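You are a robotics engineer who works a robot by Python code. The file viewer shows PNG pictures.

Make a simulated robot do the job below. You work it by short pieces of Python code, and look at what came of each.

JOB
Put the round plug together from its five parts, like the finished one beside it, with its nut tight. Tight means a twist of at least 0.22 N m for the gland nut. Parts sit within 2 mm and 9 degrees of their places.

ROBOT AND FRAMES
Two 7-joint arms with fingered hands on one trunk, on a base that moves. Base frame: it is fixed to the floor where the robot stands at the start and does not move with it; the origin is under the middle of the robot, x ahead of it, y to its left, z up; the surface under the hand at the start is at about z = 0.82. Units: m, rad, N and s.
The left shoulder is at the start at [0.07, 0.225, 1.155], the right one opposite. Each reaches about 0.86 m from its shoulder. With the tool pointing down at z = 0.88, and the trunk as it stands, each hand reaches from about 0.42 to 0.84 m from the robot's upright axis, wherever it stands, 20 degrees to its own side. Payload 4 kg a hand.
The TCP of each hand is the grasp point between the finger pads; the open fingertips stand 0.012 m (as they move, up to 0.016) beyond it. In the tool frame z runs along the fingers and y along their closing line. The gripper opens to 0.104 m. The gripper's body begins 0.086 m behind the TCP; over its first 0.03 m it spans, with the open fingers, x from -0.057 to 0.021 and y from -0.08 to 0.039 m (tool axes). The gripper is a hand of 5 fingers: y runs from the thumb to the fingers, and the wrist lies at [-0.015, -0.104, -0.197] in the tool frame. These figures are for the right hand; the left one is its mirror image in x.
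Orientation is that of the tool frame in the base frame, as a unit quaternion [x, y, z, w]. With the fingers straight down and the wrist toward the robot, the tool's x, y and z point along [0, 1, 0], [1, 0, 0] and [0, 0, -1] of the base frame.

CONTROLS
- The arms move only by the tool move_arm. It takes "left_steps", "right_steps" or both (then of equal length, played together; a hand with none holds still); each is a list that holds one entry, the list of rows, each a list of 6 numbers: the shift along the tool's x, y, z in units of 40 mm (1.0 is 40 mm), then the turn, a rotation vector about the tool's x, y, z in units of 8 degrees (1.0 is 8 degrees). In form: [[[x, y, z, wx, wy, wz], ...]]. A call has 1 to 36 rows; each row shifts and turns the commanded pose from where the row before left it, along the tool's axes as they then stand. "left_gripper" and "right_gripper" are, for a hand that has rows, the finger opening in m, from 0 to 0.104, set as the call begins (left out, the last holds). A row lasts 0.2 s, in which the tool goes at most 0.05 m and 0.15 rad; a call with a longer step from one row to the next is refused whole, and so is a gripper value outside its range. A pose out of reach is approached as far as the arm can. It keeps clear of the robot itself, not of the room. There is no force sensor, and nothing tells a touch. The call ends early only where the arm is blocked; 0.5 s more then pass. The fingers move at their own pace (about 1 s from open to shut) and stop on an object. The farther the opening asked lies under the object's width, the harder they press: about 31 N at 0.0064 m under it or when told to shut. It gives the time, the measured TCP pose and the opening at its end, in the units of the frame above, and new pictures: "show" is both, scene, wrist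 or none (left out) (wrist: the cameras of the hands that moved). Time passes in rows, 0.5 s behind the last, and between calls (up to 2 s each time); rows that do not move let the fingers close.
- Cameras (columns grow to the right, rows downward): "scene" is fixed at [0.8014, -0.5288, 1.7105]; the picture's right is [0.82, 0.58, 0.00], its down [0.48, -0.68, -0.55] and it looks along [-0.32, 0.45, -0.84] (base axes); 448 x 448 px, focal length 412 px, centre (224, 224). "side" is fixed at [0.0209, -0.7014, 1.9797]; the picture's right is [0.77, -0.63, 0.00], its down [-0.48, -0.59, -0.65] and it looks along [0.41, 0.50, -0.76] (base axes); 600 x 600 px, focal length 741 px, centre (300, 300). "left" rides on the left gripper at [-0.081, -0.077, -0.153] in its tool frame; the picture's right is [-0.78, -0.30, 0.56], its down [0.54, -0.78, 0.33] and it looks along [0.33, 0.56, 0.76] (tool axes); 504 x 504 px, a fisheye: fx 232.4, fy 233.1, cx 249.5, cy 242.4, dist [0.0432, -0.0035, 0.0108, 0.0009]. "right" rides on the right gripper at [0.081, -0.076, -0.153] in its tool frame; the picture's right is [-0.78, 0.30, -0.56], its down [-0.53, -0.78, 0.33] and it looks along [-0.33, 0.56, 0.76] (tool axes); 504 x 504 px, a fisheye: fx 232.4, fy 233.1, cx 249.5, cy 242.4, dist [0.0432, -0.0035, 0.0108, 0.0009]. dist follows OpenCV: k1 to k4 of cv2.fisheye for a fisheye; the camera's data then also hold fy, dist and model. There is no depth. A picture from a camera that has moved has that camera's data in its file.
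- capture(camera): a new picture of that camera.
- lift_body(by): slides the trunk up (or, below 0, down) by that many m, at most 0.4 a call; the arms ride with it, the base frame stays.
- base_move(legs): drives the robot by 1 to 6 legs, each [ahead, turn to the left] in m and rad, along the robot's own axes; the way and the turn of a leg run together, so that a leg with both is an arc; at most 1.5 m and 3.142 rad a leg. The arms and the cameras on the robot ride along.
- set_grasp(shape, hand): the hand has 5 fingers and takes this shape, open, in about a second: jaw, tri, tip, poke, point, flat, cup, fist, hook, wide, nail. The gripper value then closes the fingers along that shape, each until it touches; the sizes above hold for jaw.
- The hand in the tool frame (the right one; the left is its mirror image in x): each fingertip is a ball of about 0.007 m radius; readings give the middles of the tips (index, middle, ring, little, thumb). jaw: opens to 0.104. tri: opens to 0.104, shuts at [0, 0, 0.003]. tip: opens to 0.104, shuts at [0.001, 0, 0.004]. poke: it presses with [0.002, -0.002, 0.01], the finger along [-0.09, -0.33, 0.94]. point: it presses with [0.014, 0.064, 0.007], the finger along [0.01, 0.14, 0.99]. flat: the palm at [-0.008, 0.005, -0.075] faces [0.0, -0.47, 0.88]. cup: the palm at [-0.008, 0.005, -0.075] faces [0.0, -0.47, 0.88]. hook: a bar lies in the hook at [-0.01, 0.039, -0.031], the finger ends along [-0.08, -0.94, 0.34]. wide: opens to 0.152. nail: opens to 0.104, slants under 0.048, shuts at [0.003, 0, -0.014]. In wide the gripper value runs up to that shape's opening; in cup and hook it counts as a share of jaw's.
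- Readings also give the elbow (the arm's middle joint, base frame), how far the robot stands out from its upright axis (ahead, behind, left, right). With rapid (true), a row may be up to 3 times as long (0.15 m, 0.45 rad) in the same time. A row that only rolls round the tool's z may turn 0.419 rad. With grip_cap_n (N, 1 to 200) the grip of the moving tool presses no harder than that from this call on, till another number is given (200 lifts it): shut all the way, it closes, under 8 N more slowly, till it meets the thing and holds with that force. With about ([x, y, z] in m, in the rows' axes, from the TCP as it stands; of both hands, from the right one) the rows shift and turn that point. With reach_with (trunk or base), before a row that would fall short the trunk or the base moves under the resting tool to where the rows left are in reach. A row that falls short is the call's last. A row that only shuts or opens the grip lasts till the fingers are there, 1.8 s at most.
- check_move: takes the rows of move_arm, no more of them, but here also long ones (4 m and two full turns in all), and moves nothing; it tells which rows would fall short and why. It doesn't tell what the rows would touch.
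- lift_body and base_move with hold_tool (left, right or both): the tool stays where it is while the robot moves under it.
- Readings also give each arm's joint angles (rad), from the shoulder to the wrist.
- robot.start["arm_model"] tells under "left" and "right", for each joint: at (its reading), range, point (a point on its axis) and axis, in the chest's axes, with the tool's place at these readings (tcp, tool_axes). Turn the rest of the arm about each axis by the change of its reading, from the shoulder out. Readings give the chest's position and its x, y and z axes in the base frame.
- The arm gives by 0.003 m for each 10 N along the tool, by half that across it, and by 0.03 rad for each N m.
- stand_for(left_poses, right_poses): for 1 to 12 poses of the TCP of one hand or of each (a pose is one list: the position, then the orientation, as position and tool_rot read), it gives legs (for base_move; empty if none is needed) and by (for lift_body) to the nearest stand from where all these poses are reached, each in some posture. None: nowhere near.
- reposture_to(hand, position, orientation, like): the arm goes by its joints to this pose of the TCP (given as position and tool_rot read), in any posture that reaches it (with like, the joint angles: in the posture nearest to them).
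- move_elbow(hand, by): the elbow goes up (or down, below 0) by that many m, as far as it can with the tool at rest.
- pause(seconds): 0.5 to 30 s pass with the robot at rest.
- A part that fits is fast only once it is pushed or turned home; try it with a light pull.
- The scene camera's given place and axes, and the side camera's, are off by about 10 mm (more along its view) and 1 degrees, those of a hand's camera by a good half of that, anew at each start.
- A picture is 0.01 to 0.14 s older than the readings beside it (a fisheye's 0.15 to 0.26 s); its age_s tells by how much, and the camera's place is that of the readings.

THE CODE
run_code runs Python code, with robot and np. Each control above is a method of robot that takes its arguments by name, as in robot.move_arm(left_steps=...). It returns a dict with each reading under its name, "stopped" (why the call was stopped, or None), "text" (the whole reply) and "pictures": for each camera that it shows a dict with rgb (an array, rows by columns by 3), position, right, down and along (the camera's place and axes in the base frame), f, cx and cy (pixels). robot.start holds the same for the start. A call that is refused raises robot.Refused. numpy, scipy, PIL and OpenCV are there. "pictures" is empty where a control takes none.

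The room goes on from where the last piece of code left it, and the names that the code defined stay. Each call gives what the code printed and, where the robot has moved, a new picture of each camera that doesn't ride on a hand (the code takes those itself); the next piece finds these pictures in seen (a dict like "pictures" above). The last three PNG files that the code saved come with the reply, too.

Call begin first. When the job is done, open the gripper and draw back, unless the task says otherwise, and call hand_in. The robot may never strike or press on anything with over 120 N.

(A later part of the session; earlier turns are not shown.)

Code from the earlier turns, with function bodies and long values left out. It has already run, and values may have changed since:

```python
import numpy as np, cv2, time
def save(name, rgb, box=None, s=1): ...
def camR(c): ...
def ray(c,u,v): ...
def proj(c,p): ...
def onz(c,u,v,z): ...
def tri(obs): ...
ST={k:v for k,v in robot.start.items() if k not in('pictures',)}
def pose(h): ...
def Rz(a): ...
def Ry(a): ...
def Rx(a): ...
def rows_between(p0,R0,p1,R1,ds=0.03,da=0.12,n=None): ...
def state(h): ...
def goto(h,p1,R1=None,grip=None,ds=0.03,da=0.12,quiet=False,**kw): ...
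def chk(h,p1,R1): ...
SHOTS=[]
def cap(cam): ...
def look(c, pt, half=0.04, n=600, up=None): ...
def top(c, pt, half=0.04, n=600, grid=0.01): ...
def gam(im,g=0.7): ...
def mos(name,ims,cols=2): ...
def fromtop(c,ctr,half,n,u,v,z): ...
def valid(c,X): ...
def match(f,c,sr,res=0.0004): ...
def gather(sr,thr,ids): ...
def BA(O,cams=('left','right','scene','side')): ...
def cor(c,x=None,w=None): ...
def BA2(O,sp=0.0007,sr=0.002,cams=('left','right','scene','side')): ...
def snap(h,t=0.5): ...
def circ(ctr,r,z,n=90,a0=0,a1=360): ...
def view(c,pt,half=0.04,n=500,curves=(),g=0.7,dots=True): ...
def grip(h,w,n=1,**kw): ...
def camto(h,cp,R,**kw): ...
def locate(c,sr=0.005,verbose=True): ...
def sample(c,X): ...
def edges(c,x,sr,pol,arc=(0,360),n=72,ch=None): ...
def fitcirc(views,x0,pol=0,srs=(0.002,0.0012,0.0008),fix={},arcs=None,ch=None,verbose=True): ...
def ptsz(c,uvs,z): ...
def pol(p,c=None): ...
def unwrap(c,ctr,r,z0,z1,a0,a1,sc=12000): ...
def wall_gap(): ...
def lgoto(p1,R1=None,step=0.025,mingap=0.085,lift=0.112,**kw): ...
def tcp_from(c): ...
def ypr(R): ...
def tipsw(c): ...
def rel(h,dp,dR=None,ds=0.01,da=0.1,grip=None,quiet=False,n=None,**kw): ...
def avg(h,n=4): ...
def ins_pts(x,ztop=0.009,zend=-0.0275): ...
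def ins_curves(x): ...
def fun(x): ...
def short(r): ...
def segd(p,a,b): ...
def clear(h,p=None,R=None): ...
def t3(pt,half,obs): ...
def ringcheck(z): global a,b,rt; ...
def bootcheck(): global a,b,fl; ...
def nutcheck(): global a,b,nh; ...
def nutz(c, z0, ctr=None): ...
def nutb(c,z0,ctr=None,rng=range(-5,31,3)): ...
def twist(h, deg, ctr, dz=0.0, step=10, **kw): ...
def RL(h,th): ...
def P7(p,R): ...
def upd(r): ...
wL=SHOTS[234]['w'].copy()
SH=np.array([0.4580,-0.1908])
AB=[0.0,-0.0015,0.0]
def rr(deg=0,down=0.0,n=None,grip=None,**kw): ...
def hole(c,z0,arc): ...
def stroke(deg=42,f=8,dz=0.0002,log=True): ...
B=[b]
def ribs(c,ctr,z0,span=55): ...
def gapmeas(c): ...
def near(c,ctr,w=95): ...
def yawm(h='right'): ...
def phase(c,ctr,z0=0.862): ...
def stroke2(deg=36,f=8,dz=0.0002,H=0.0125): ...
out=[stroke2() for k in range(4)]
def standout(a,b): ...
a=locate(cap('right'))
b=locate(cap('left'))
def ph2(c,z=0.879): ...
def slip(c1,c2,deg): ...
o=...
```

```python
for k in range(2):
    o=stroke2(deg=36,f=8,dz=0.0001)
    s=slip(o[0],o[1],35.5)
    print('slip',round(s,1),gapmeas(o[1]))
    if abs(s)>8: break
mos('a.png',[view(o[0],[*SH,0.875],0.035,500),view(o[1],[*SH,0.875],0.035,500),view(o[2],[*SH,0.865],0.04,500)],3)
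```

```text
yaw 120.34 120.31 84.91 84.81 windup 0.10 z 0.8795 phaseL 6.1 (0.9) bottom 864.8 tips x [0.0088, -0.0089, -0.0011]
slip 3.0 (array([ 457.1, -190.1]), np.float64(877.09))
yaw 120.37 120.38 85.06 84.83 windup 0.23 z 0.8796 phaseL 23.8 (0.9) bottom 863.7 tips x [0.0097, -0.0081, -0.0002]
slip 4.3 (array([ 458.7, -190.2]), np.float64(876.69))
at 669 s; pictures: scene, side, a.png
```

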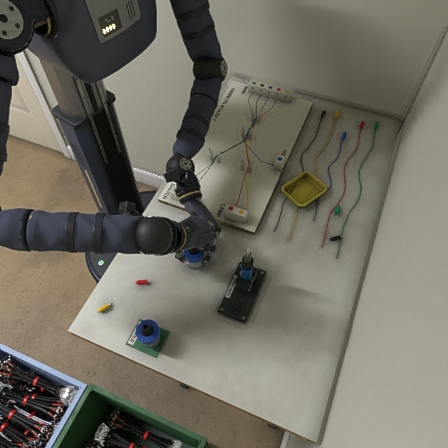

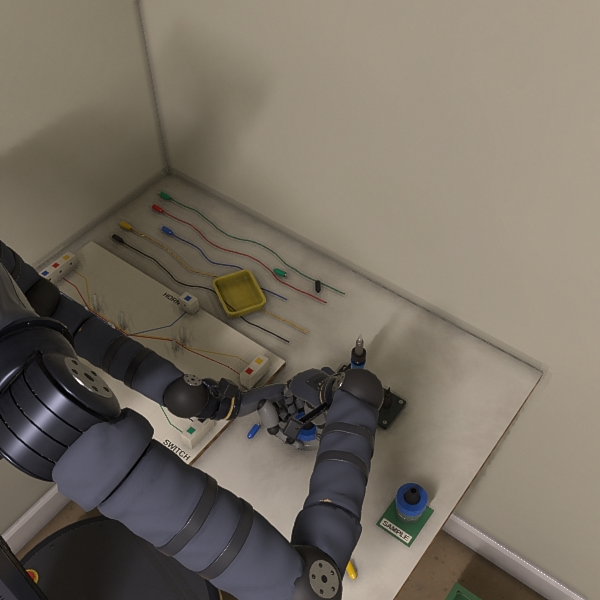

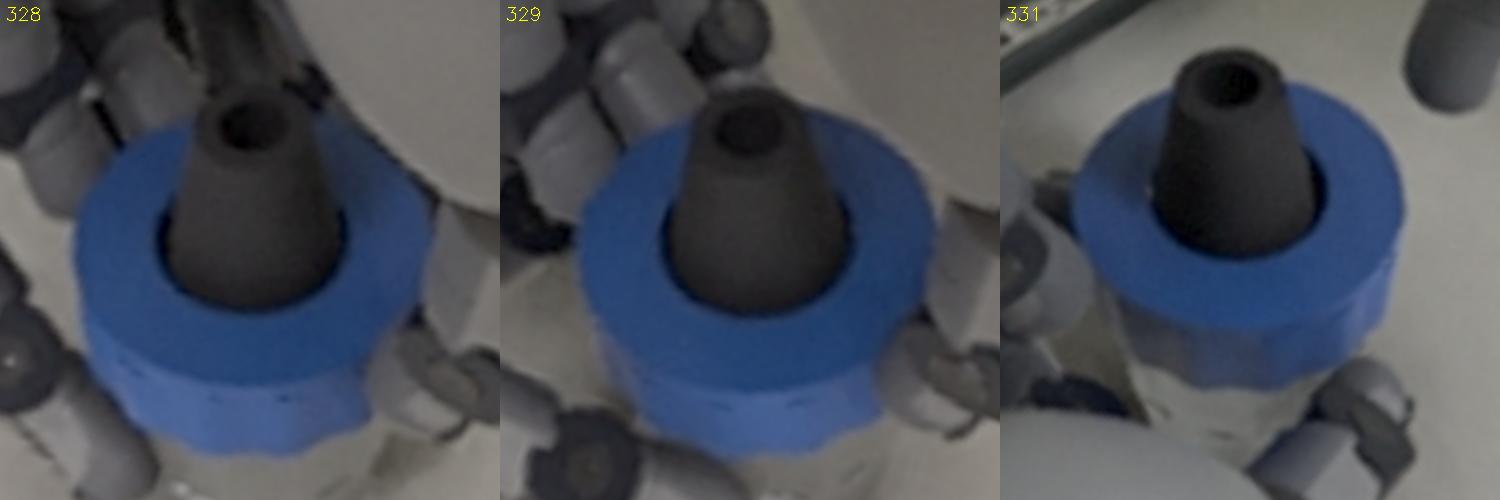

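```python
for k in range(3):
    o=stroke2(deg=36,f=8,dz=0.0001)
    s=slip(o[0],o[1],35.5)
    print('slip',round(s,1),gapmeas(o[1]))
    if abs(s)>8: break
mos('a.png',[view(b,[*SH,0.852],0.028,400,g=0.9) for b in B[-8:]],4)
```

```text
yaw 120.50 120.49 85.22 84.98 windup 0.24 z 0.8793 phaseL 23.1 (1.0) bottom 863.6 tips x [0.0092, -0.0085, -0.0008]
slip 5.4 (array([ 457.6, -188.9]), np.float64(876.64))
yaw 120.35 120.26 85.13 84.90 windup 0.23 z 0.8797 phaseL 17.8 (0.7) bottom 864.8 tips x [0.0091, -0.0074, -0.0001]
slip 3.7 (array([ 458.7, -189.7]), np.float64(876.83))
yaw 120.51 120.44 84.89 84.63 windup 0.26 z 0.8791 phaseL 12.9 (0.8) bottom 864.4 tips x [0.0089, -0.0086, -0.0008]
slip 5.5 (array([ 457., -189.]), np.float64(876.89))
at 702 s; pictures: scene, side, a.png
```

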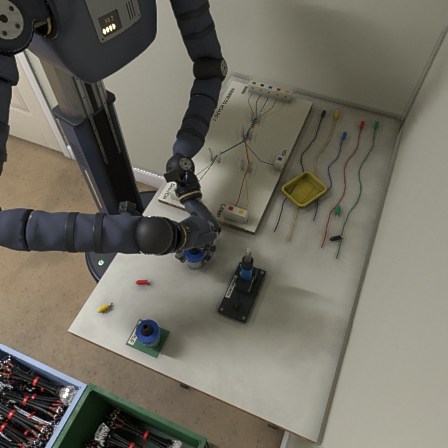

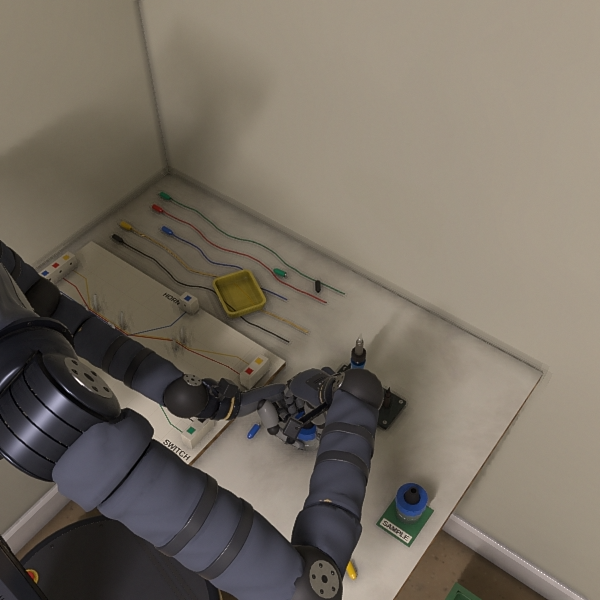

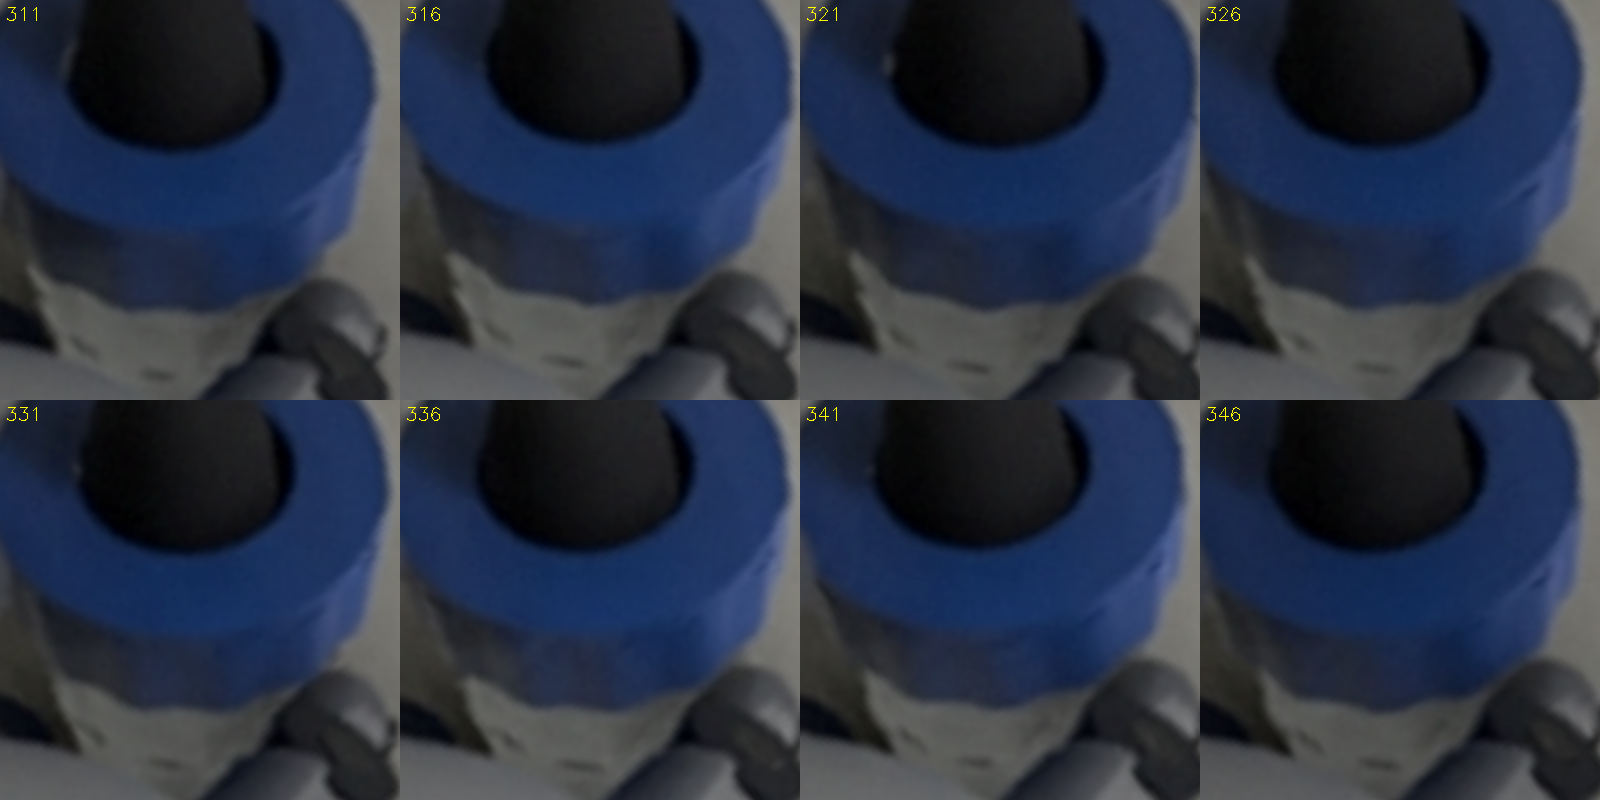

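```python
for k in range(3):
    o=stroke2(deg=36,f=10,dz=0.0001)
    s=slip(o[0],o[1],35.5)
    print('slip',round(s,1),gapmeas(o[1]))
    if abs(s)>8: break
mos('a.png',[view(b,[*SH,0.852],0.028,400,g=0.9) for b in B[-4:]]+[view(c,[*SH,0.87],0.03,400) for c in o[:2]],4)
```

```text
yaw 120.49 120.42 84.74 84.55 windup 0.20 z 0.8809 phaseL 7.6 (0.7) bottom 864.6 tips x [0.0079, -0.0081, -0.0014]
slip 5.9 (array([ 458. , -188.6]), np.float64(879.01))
yaw 120.57 120.57 85.07 84.83 windup 0.24 z 0.8795 phaseL 3.8 (0.9) bottom 863.7 tips x [0.01, -0.0082, -0.0002]
slip 2.6 (array([ 459., -189.]), np.float64(876.23))
yaw 120.35 120.28 85.07 84.90 windup 0.17 z 0.8800 phaseL 3.8 (1.0) bottom 861.0 tips x [0.0089, -0.0064, -0.0011]
slip 3.0 (array([ 456.6, -189.4]), np.float64(879.99))
at 735 s; pictures: scene, side, a.png
```

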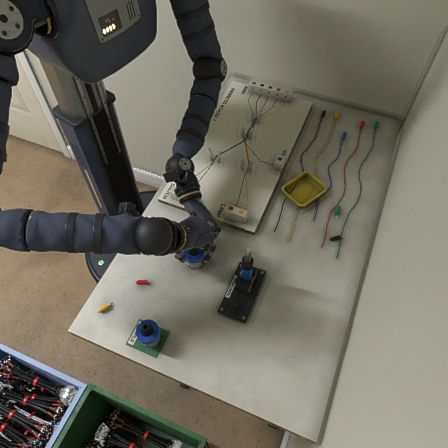

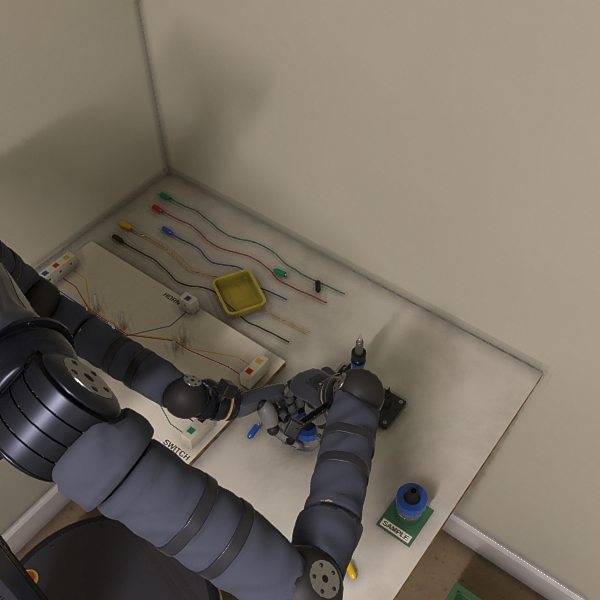

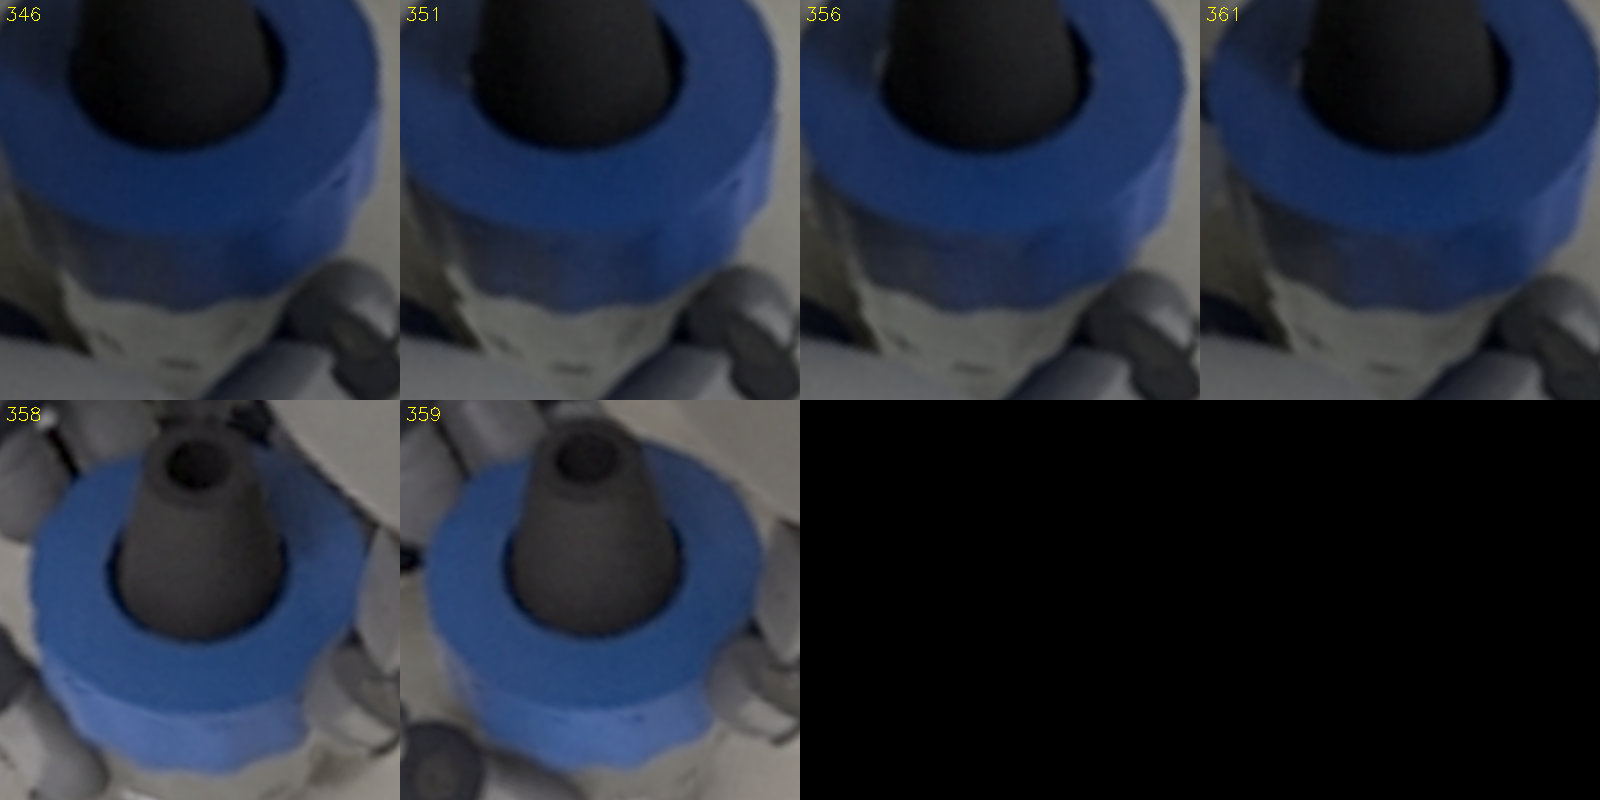

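```python
def stepstroke(deg=36,step=4,f=10,H=0.0125,dz=0.0001):
    L=[]
    def log(tag,cmd):
        b=snap('left',0.5); b['w']=wL
        c=cap('right')
        pl,Rl=pose('left'); pr,Rr=pose('right')
        d=dict(tag=tag,cmd=cmd,b=b,c=c,yr=ypr(Rr)[0],yr2=ypr(tcp_from(c)[1])[0],yl=ypr(Rl)[0],pl=pl.copy(),wl=ST['left_gripper_width'],wr=ST['right_gripper_width'],tl=np.array(ST['left_fingertips']),tr=np.array(ST['right_fingertips']),ph=phase(b,SH)[0])
        L.append(d)
        print('%-6s cmd %5.1f yawR %.2f %.2f  yawL %.2f pL'%(tag,cmd,d['yr'],d['yr2'],d['yl']),(pl*1000).round(1),'wL %.1f wR %.1f phL %.1f'%(d['wl']*1000,d['wr']*1000,d['ph']),'tipsL',(d['tl'][[0,4]]*1000).round(1).tolist())
    rr(-deg); rr(0,H); log('open',0)
    grip('right',0.0,grip_cap_n=f); grip('right',0.0,n=1); rr(0,0.0007); log('grip',0)
    n=int(round(deg/step))
    for i in range(n):
        rr(step,dz/n,n=1); log('turn',(i+1)*step)
    rr(0,-0.0007); grip('right',0.055); log('open',deg); rr(0,-H)
    return L
L1=stepstroke()
mos('a.png',[view(d['b'],[*SH,0.850],0.026,400,g=0.9) for d in L1],4)
mos('b.png',[view(d['c'],[*SH,0.855],0.032,400,g=0.9) for d in L1],4)
```

```text
open   cmd   0.0 yawR 120.27 120.28  yawL 15.31 pL [ 457.9 -188.9  845.1] wL 31.3 wR 55.1 phL 25.3 tipsL [[-1.6, 24.2, 3.6], [-2.7, -26.4, 2.4]]
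grip   cmd   0.0 yawR 120.27 120.24  yawL 15.23 pL [ 457.8 -188.9  845.2] wL 31.3 wR 40.5 phL 25.2 tipsL [[-1.6, 24.2, 3.6], [0.2, -26.1, 3.0]]
turn   cmd   4.0 yawR 116.49 116.64  yawL 15.21 pL [ 457.8 -188.9  845.3] wL 31.3 wR 40.5 phL 17.0 tipsL [[-1.6, 24.2, 3.6], [0.2, -26.1, 3.0]]
turn   cmd   8.0 yawR 112.73 112.83  yawL 15.21 pL [ 457.7 -188.8  845.3] wL 31.3 wR 40.5 phL 15.4 tipsL [[-1.6, 24.2, 3.6], [0.2, -26.1, 3.0]]
turn   cmd  12.0 yawR 108.87 108.79  yawL 15.21 pL [ 457.9 -188.6  845.1] wL 31.3 wR 40.4 phL 18.0 tipsL [[-1.6, 24.2, 3.6], [-0.4, -26.0, 3.4]]
turn   cmd  16.0 yawR 104.70 104.83  yawL 15.21 pL [ 457.8 -188.6  845.2] wL 31.3 wR 41.1 phL 16.5 tipsL [[-1.6, 24.2, 3.6], [-0.4, -26.0, 3.4]]
turn   cmd  20.0 yawR 100.44 100.52  yawL 15.16 pL [ 457.9 -188.5  845.2] wL 31.3 wR 41.3 phL 8.0 tipsL [[-1.6, 24.2, 3.6], [-0.4, -26.0, 3.4]]
turn   cmd  24.0 yawR 96.77 96.80  yawL 15.16 pL [ 457.9 -188.6  845.2] wL 31.3 wR 41.3 phL 3.4 tipsL [[-1.6, 24.2, 3.6], [-0.4, -26.0, 3.4]]
turn   cmd  28.0 yawR 92.98 92.87  yawL 15.13 pL [ 457.8 -188.6  845.2] wL 31.3 wR 41.5 phL 1.4 tipsL [[-1.6, 24.2, 3.6], [-0.4, -26.0, 3.4]]
turn   cmd  32.0 yawR 88.63 88.55  yawL 15.05 pL [ 457.9 -188.5  845. ] wL 31.3 wR 41.5 phL 23.9 tipsL [[-1.6, 24.2, 3.6], [-0.4, -26.0, 3.4]]
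turn   cmd  36.0 yawR 84.84 84.92  yawL 14.82 pL [ 458.  -188.4  845.1] wL 31.3 wR 41.5 phL 21.9 tipsL [[-1.6, 24.2, 3.6], [-0.4, -26.0, 3.4]]
open   cmd  36.0 yawR 84.73 84.76  yawL 15.38 pL [ 460.3 -185.5  845.6] wL 31.2 wR 55.2 phL 16.8 tipsL [[-1.6, 24.2, 3.6], [-1.9, -25.6, 2.9]]
at 753 s; pictures: scene, side, a.png, b.png
```

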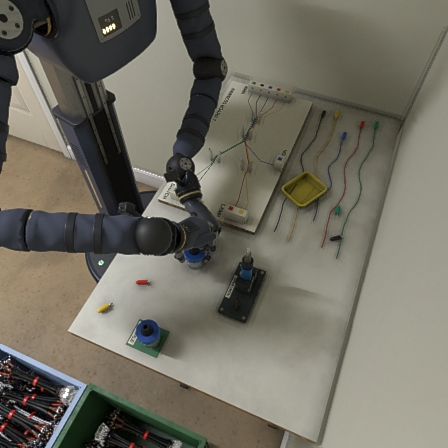

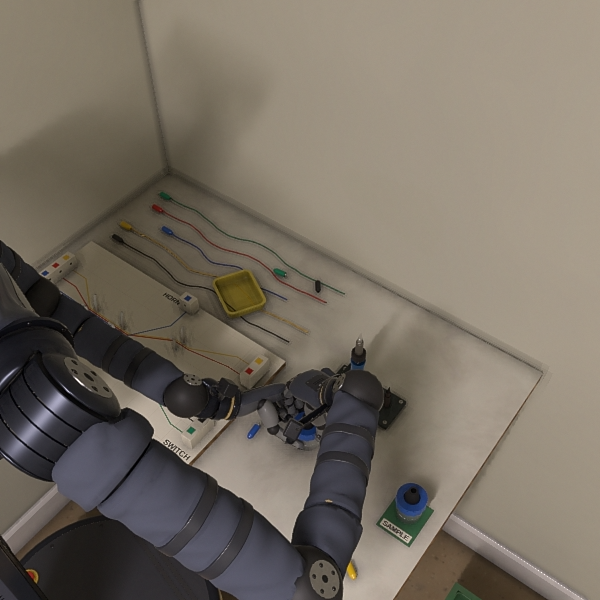

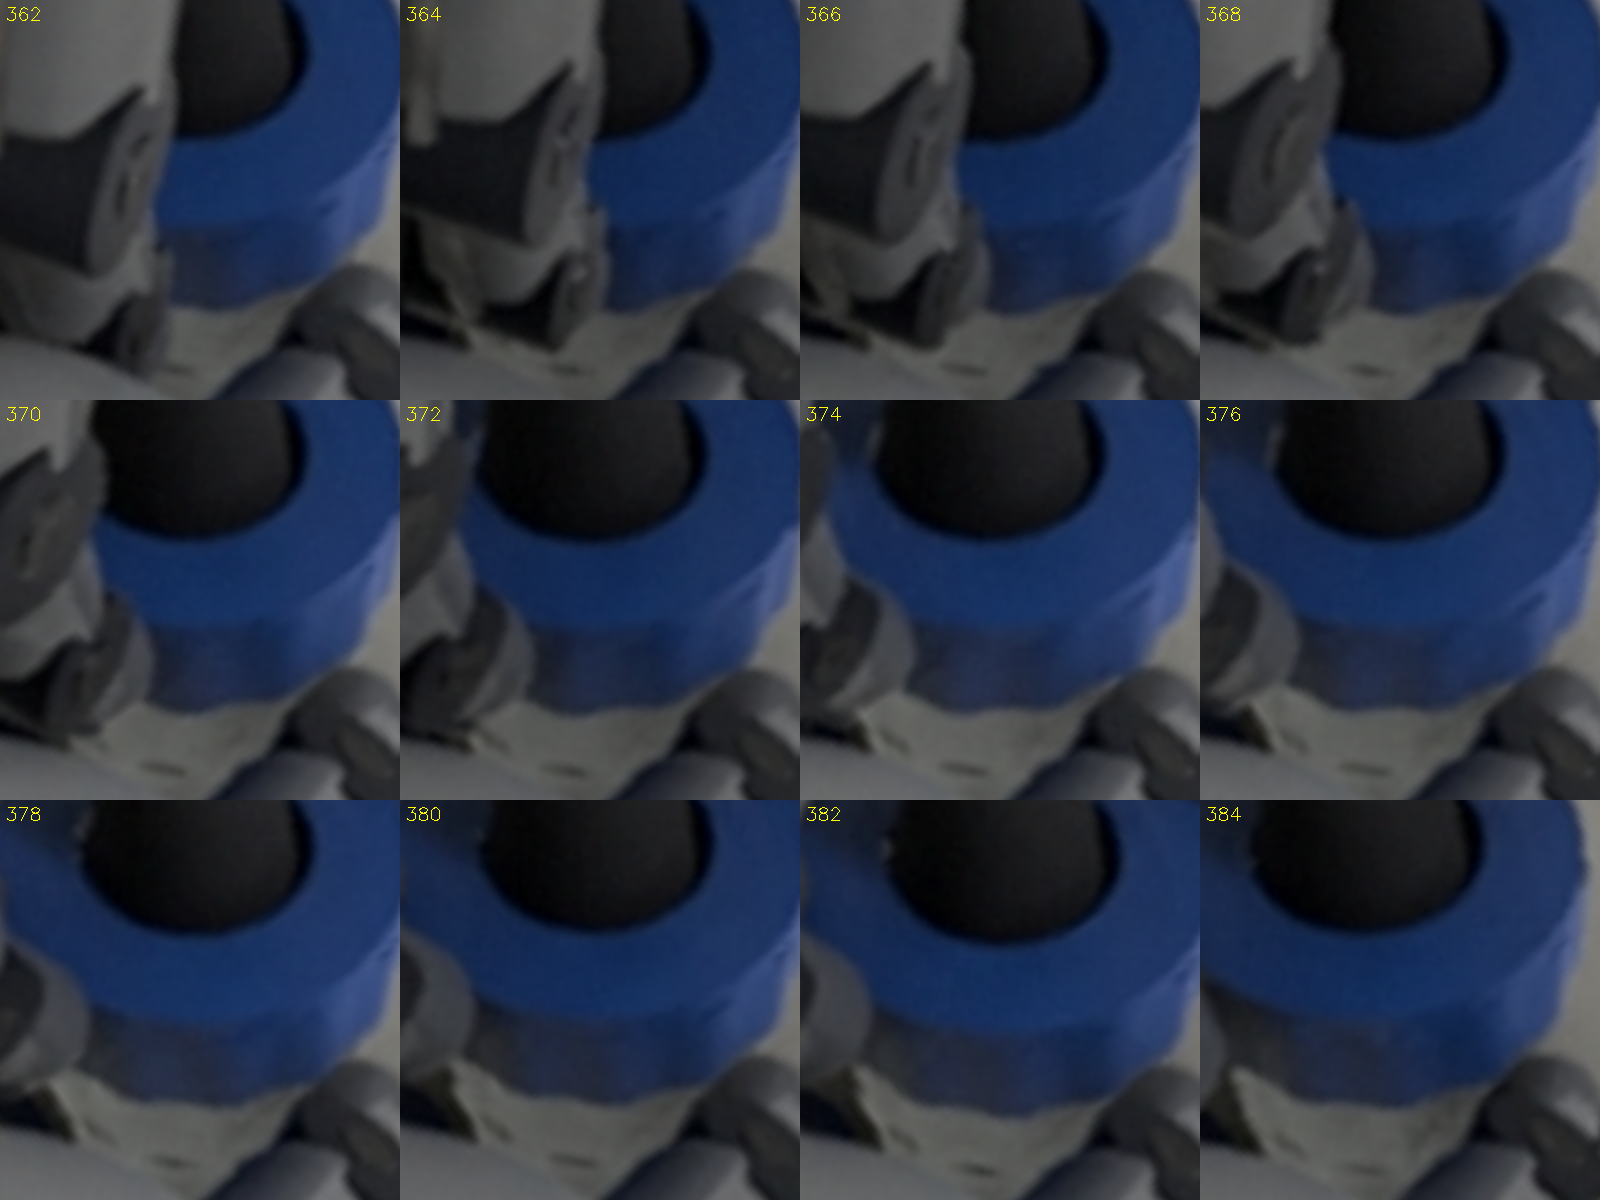

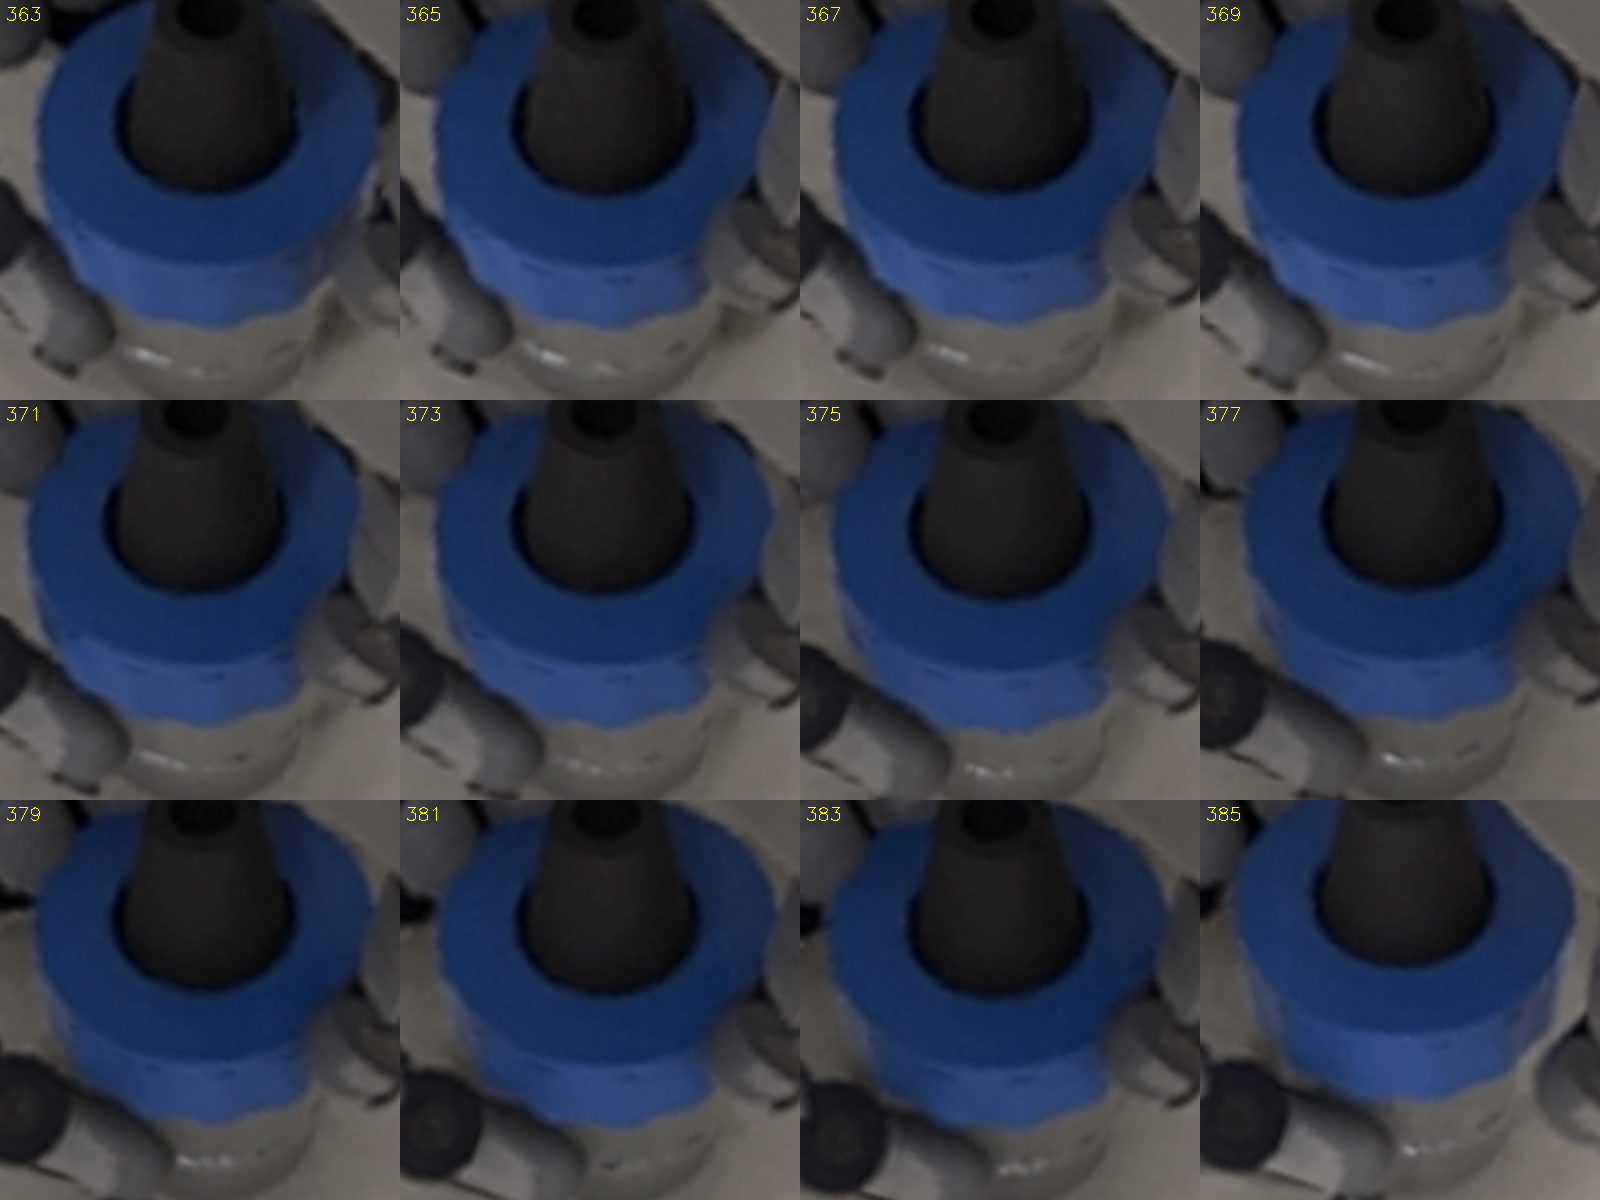

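```python
for b in B[-20:]:
    print(b['id'],(b['tp']*1000).round(1),np.round(ypr(b['tR']),2),(tcp_from(b)[0]*1000).round(1),(b['tips'][[0,4]]*1000).round(1).tolist())
b=snap('left'); b['w']=wL; print((b['tp']*1000).round(1),np.round(ypr(b['tR']),2)); 
c=cap('right'); state('right'); state('left'); print(AB, ST['right_fingertips'])
mos('a.png',[view(b,[*SH,0.862],0.06,700,g=0.7),view(c,[*SH,0.862],0.06,700,g=0.7)],2)
```

```text
264 [ 459.2 -188.   845.3] [ 15.34  -0.07 -55.08] [ 459.4 -187.2  846.6] [[0.1, 23.5, 3.9], [-1.2, -26.3, 2.5]]
269 [ 458.9 -186.8  846.5] [ 15.31  -0.16 -55.2 ] [ 459.  -187.6  846.8] [[0.0, 23.9, 4.7], [0.4, -26.4, 2.6]]
274 [ 459.4 -188.1  845. ] [ 15.28  -0.1  -55.12] [ 459.5 -187.   846.8] [[0.7, 23.6, 4.7], [-0.2, -25.6, 2.8]]
279 [ 458.4 -187.5  845.5] [ 15.41  -0.21 -55.1 ] [ 459.  -187.3  846.7] [[0.7, 23.6, 4.7], [-0.4, -26.5, 3.0]]
286 [ 457.5 -187.9  846.7] [ 15.41  -0.21 -55.1 ] [ 459.  -187.1  846.9] [[0.7, 23.6, 4.7], [-0.2, -25.4, 2.7]]
291 [ 458.3 -188.3  846.1] [ 15.23  -0.2  -55.17] [ 458.  -186.7  846.1] [[0.7, 23.6, 4.7], [-0.9, -26.2, 2.8]]
296 [ 458.5 -188.   845.8] [ 15.27  -0.28 -55.11] [ 458.1 -186.8  846.1] [[0.7, 23.6, 4.7], [-0.1, -25.4, 2.8]]
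301 [ 458.  -187.5  845.8] [ 15.34  -0.07 -55.08] [ 458.2 -186.6  846.3] [[0.7, 23.6, 4.7], [0.6, -25.3, 2.6]]
306 [ 458.5 -187.5  846.4] [ 15.26  -0.11 -55.04] [ 459.2 -187.6  846.6] [[0.7, 23.6, 4.7], [1.1, -26.4, 3.3]]
311 [ 458.8 -186.8  847.2] [ 15.41  -0.21 -55.1 ] [ 459.4 -185.   847.7] [[1.3, 24.2, 3.6], [0.7, -26.4, 3.2]]
316 [ 459.3 -188.   845.2] [ 15.34  -0.07 -55.08] [ 459.9 -187.2  846.3] [[-0.7, 23.9, 4.4], [-1.2, -25.6, 2.7]]
321 [ 458.7 -188.3  845.7] [ 15.26  -0.11 -55.04] [ 458.4 -187.2  846.9] [[-0.7, 23.9, 4.4], [-0.3, -27.0, 3.7]]
326 [ 458.3 -187.4  845.5] [ 15.28  -0.1  -55.12] [ 458.6 -186.1  846.5] [[-0.7, 23.9, 4.4], [-2.4, -26.4, 2.8]]
331 [ 459.1 -188.8  846.9] [ 15.41  -0.01 -55.25] [ 459.  -186.3  847. ] [[-2.6, 24.7, 4.3], [-0.6, -25.9, 3.3]]
336 [ 458.7 -188.6  845.5] [ 15.2   -0.14 -55.09] [ 458.3 -186.4  846.3] [[-2.4, 23.6, 4.0], [-3.3, -25.8, 3.1]]
341 [ 458.5 -187.2  845.5] [ 15.34  -0.07 -55.08] [ 458.7 -186.4  846.5] [[-3.0, 24.2, 3.9], [-3.1, -26.0, 2.8]]
346 [ 458.6 -187.7  845.7] [ 15.38   0.06 -55.17] [ 458.9 -185.9  846.5] [[-2.4, 24.1, 3.8], [-4.3, -25.7, 2.9]]
351 [ 459.1 -187.8  846. ] [ 15.27  -0.08 -55.26] [ 458.9 -186.2  847. ] [[-1.6, 24.2, 3.6], [-0.5, -25.7, 2.9]]
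356 [ 458.7 -189.1  845.6] [ 15.38  -0.15 -55.02] [ 458.8 -186.3  846.5] [[-1.6, 24.2, 3.6], [-1.6, -26.3, 2.7]]
361 [ 458.6 -189.1  845.9] [ 15.31  -0.16 -55.2 ] [ 457.9 -188.3  845.8] [[-1.6, 24.2, 3.6], [-2.7, -26.4, 2.4]]
[ 458.8 -187.5  846.3] [ 15.38   0.06 -55.17]
right p [ 0.4574 -0.1906  0.8905] ypr [84.5 -0.1  0.1] w 0.0569 q [0.518, 0.88, -0.906, 1.709, 1.489, -1.023, -1.011] elb [0.21, -0.4688, 1.1455] t 753.6
left p [ 0.4588 -0.1875  0.8463] ypr [ 15.4   0.1 -55.2] w 0.0313 q [0.321, 0.07, -1.285, 1.356, -0.695, -0.675, 2.419] elb [0.1973, 0.232, 1.022] t 753.6
[0.0, -0.0015, 0.0] [[0.0096, 0.0354, 0.0036], [-0.0093, 0.036, 0.0043], [-0.0246, -0.0071, -0.0559], [-0.0368, -0.008, -0.0622], [-0.0008, -0.0358, 0.0034]]
at 754 s; pictures: scene, side, a.png
```

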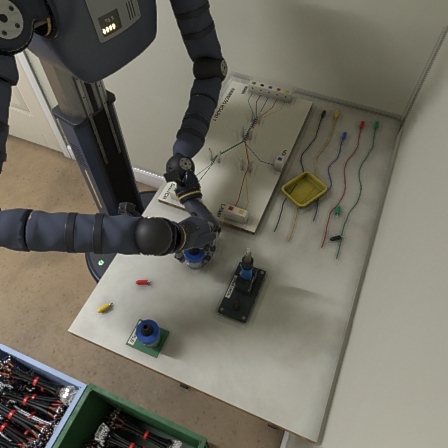

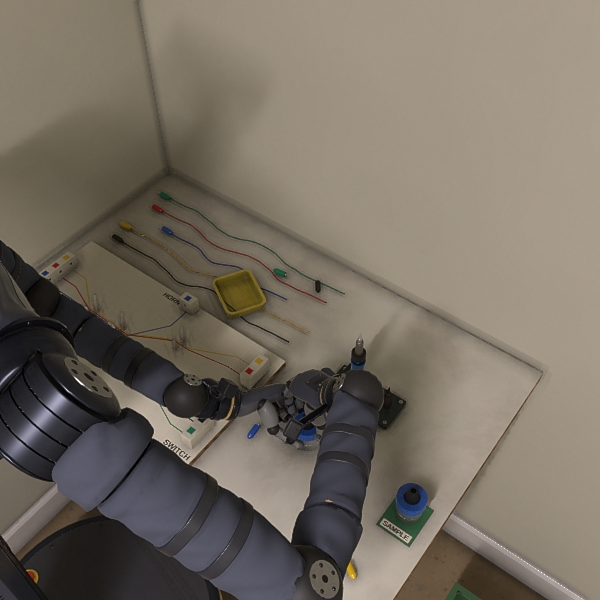

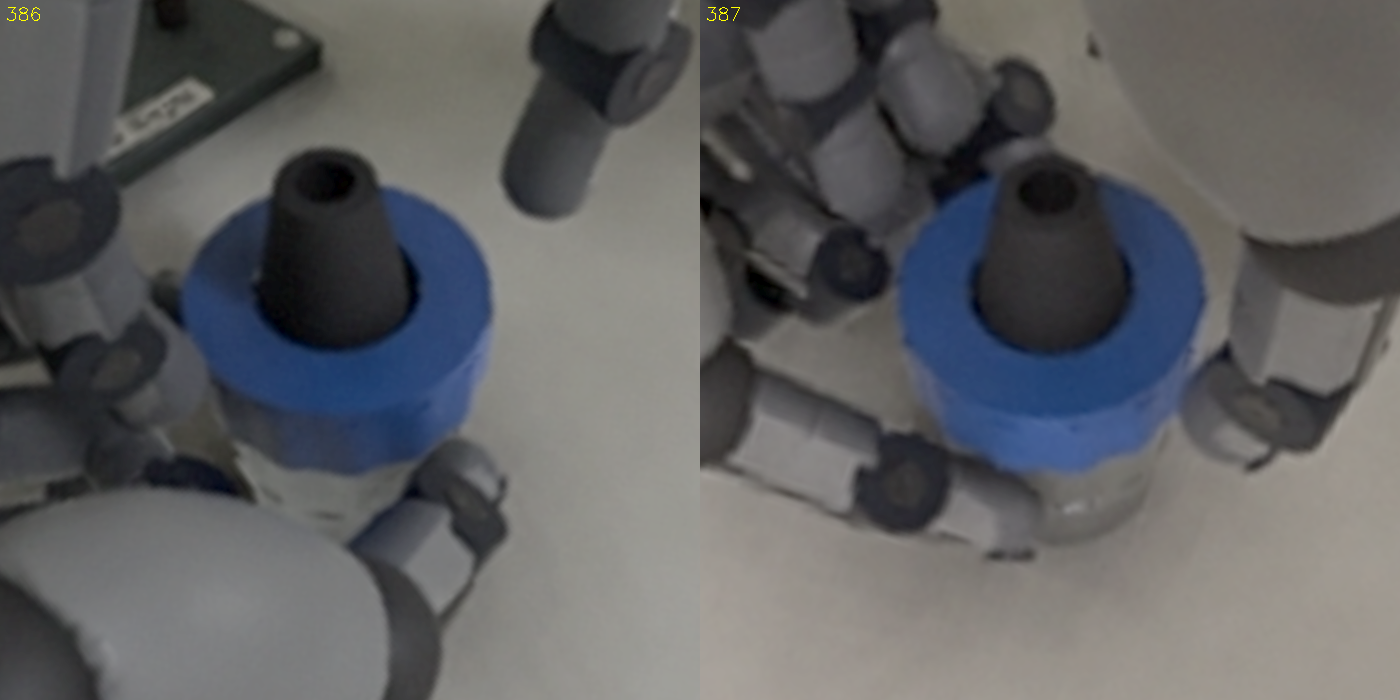

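```python
rr(-36)   # back to yaw 120, above the nut
def ctr_of(c,z=0.877):
    return fitcirc([c],[*SH,z,0.0131],ch=(-1,0,1),arcs=[near(c,SH)],srs=(0.003,0.0015,0.001),fix={3:0.0131,2:z},verbose=False)[:2]
def stroke3(deg=24,step=6,f=12,H=0.0125,wo=0.052,dz=0.0001):
    L=[]
    def log(tag,cmd):
        b=snap('left',0.5); b['w']=wL
        c=cap('right')
        pl,Rl=pose('left'); pr,Rr=pose('right')
        d=dict(tag=tag,cmd=cmd,b=b,c=c,yr=0.35*ypr(Rr)[0]+0.65*ypr(tcp_from(c)[1])[0],yl=0.35*ypr(Rl)[0]+0.65*ypr(tcp_from(b)[1])[0],pl=pl.copy(),wl=ST['left_gripper_width'],wr=ST['right_gripper_width'],tl=np.array(ST['left_fingertips']),tr=np.array(ST['right_fingertips']),ph=ph2(c))
        L.append(d)
        print('%-5s cmd %4.1f yawR %.2f lag %.2f yawL %.2f pL'%(tag,cmd,d['yr'],d['yr']-L[0]['yr']+cmd,d['yl']),(pl*1000).round(1),'wL %.1f wR %.1f phR %.1f'%(d['wl']*1000,d['wr']*1000,d['ph']),'tipsL',(d['tl'][[0,4]]*1000).round(1).tolist(),'xR',(d['tr'][[0,1,4],0]*1000).round(1))
    rr(0,H); log('open',0)
    grip('right',0.0,grip_cap_n=f); grip('right',0.0,n=1); rr(0,0.0007); log('grip',0)
    n=int(round(deg/step))
    for i in range(n):
        rr(step,dz/n,n=1); log('turn',(i+1)*step)
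    rr(0,-0.0007); grip('right',wo); log('open',deg); rr(0,-H); rr(-deg)
    return L
L2=stroke3()
mos('b.png',[view(d['c'],[*SH,0.862],0.036,400,g=0.8) for d in L2],4)
```

```text
open  cmd  0.0 yawR 120.28 lag 0.00 yawL 15.26 pL [ 457.8 -188.1  845.4] wL 31.3 wR 55.3 phR 21.7 tipsL [[-1.6, 24.2, 3.6], [-1.1, -26.3, 2.8]] xR [ 8.8 -7.9 -0.8]
grip  cmd  0.0 yawR 120.27 lag -0.01 yawL 15.28 pL [ 457.8 -188.1  845.6] wL 31.3 wR 42.0 phR 22.4 tipsL [[-1.6, 24.2, 3.6], [-1.1, -26.3, 2.8]] xR [ 8.4 -8.2  0.9]
turn  cmd  6.0 yawR 114.48 lag 0.19 yawL 15.18 pL [ 457.7 -188.4  845.7] wL 31.3 wR 41.8 phR 19.2 tipsL [[-1.6, 24.2, 3.6], [-0.1, -26.3, 3.2]] xR [ 8.4 -8.2 -0.5]
turn  cmd 12.0 yawR 108.46 lag 0.18 yawL 15.18 pL [ 457.7 -188.1  845.6] wL 31.0 wR 41.8 phR 12.3 tipsL [[-1.6, 24.2, 3.6], [-1.0, -25.8, 3.1]] xR [ 8.4 -9.  -0.5]
turn  cmd 18.0 yawR 102.51 lag 0.23 yawL 15.17 pL [ 459.  -188.8  845.8] wL 31.2 wR 41.3 phR 6.4 tipsL [[-1.6, 24.2, 3.6], [-1.0, -25.8, 3.1]] xR [ 8.4 -9.2 -0.5]
turn  cmd 24.0 yawR 96.64 lag 0.36 yawL 15.13 pL [ 459.1 -188.6  845.9] wL 31.2 wR 41.6 phR 0.9 tipsL [[-1.6, 24.2, 3.6], [-1.0, -25.8, 3.1]] xR [ 8.4 -9.2 -0.5]
open  cmd 24.0 yawR 96.53 lag 0.25 yawL 15.34 pL [ 458.9 -187.3  845.9] wL 31.2 wR 51.6 phR 1.7 tipsL [[-1.6, 24.2, 3.6], [-1.0, -25.8, 3.1]] xR [ 9.5 -9.  -1.1]
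at 768 s; pictures: scene, side, b.png
```

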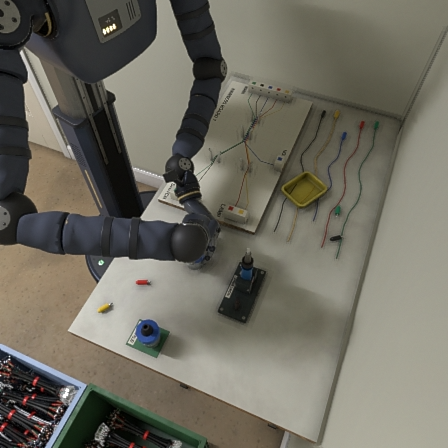

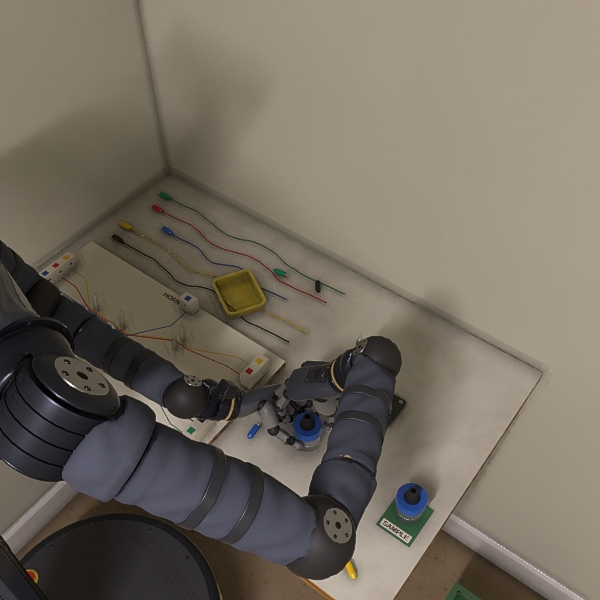

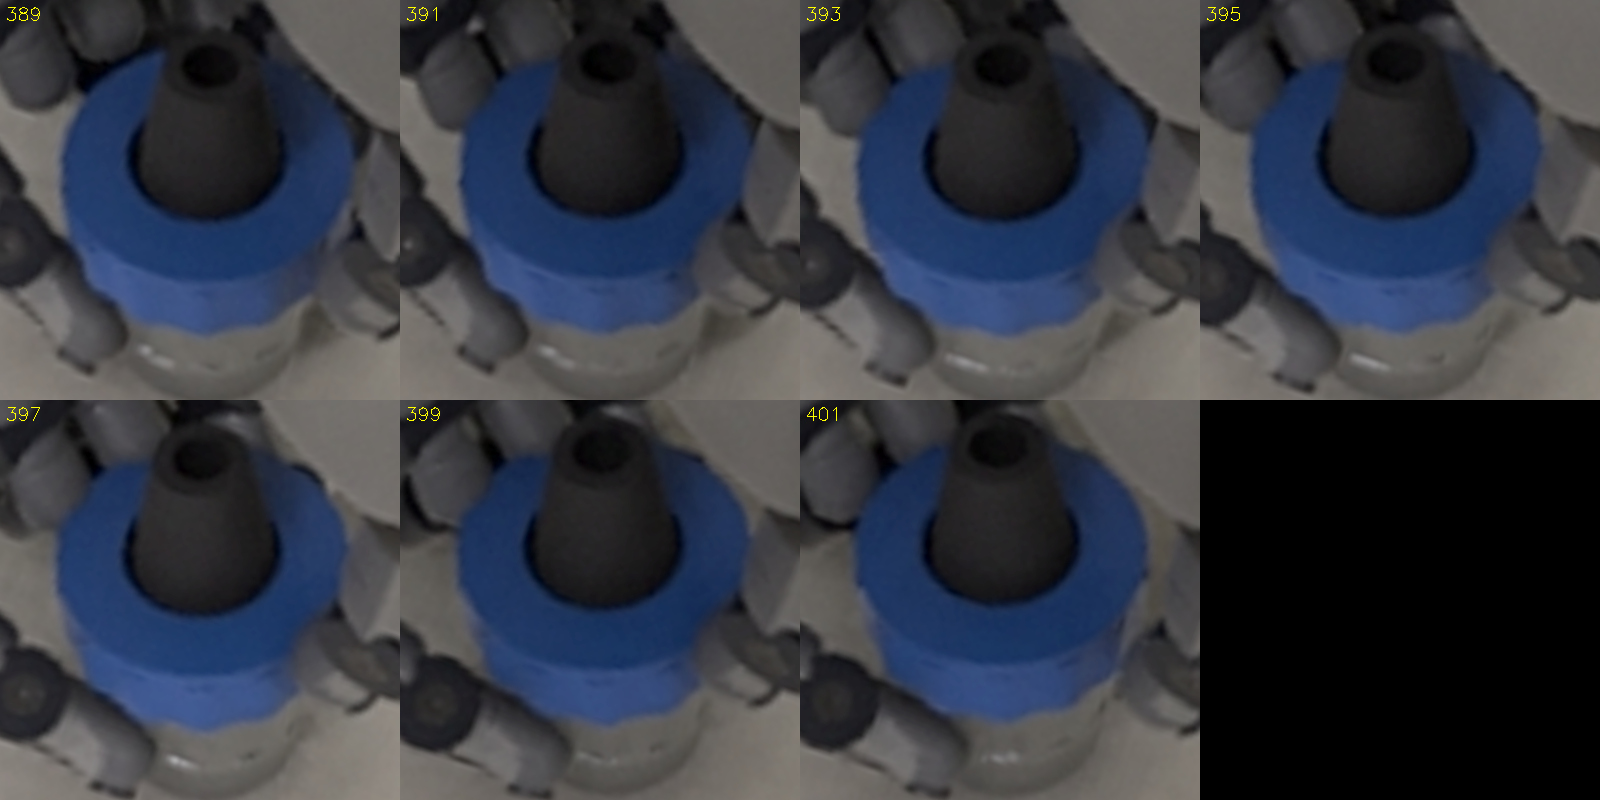

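```python
P14=360/14
def wrap(a): return (a+P14/2)%P14-P14/2
LOG=[]
def stroke4(deg=24,f=12,H=0.0125,wo=0.052,dz=0.0001,pre=0.0007):
    def rd():
        upd(robot.pause(seconds=0.5)); b=cap('left'); b['w']=wL; c=cap('right')
        pl,Rl=pose('left'); pr,Rr=pose('right')
        return dict(b=b,c=c,yr=0.35*ypr(Rr)[0]+0.65*ypr(tcp_from(c)[1])[0],yl=0.35*ypr(Rl)[0]+0.65*ypr(tcp_from(b)[1])[0],pl=pl.copy(),pr=pr.copy(),wl=ST['left_gripper_width'],wr=ST['right_gripper_width'],ph=ph2(c))
    rr(0,H); grip('right',0.0,grip_cap_n=f); grip('right',0.0,n=1); rr(0,pre); a=rd()
    rr(deg/2,dz/2,n=int(np.ceil(deg/10))); m=rd()
    rr(deg/2,dz/2,n=int(np.ceil(deg/10))); e=rd()
    rr(0,-pre); grip('right',wo); o=rd(); rr(0,-H); rr(-deg)
    t1=-(wrap(m['ph']-a['ph']+deg/4)-deg/4); t2=-(wrap(e['ph']-m['ph']+deg/4)-deg/4)
    print('turned %.1f + %.1f back %.1f | windR %.2f windL %.2f | wL %.1f %.1f %.1f wR %.1f zR %.1f gap'%(t1,t2,wrap(o['ph']-e['ph']),e['yr']-o['yr'],o['yl']-e['yl'],a['wl']*1e3,m['wl']*1e3,e['wl']*1e3,e['wr']*1e3,e['pr'][2]*1e3),gapmeas(m['c'])[1],'dL',((o['pl']-e['pl'])*1e3).round(1))
    LOG.append((a,m,e,o)); return t1+t2,e['yr']-o['yr'],o['yl']-e['yl']
for k in range(6):
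    t,wr_,wl_=stroke4()
    if t<15 or (wr_+wl_)/2>0.4: break
mos('b.png',[view(d['c'],[*SH,0.862],0.036,400,g=0.8) for d in LOG[-1]]+[view(d['b'],[*SH,0.862],0.036,400,g=0.8) for d in LOG[-1]],4)
```

```text
turned 10.9 + 12.3 back 1.8 | windR 0.16 windL 0.03 | wL 31.2 31.2 31.2 wR 40.5 zR 880.7 gap 876.4 dL [0.3 0.8 0.4]
turned 12.2 + 11.9 back 1.5 | windR 0.14 windL 0.21 | wL 31.2 31.2 31.2 wR 40.9 zR 881.1 gap 876.71 dL [1.7 0.  0.8]
turned 9.9 + 11.6 back 2.4 | windR 0.26 windL 0.12 | wL 31.2 31.2 31.2 wR 39.8 zR 880.3 gap 876.12 dL [-0.3  0.1  0.9]
turned 7.4 + 11.2 back 4.4 | windR 0.10 windL 0.34 | wL 31.3 31.4 31.4 wR 39.5 zR 879.6 gap 876.09 dL [0.9 0.  0.1]
turned 5.7 + 8.1 back 5.5 | windR 0.54 windL 0.39 | wL 31.0 31.3 31.4 wR 40.5 zR 879.9 gap 878.25 dL [ 0.2  0.9 -0.1]
at 824 s; pictures: scene, side, b.png
```

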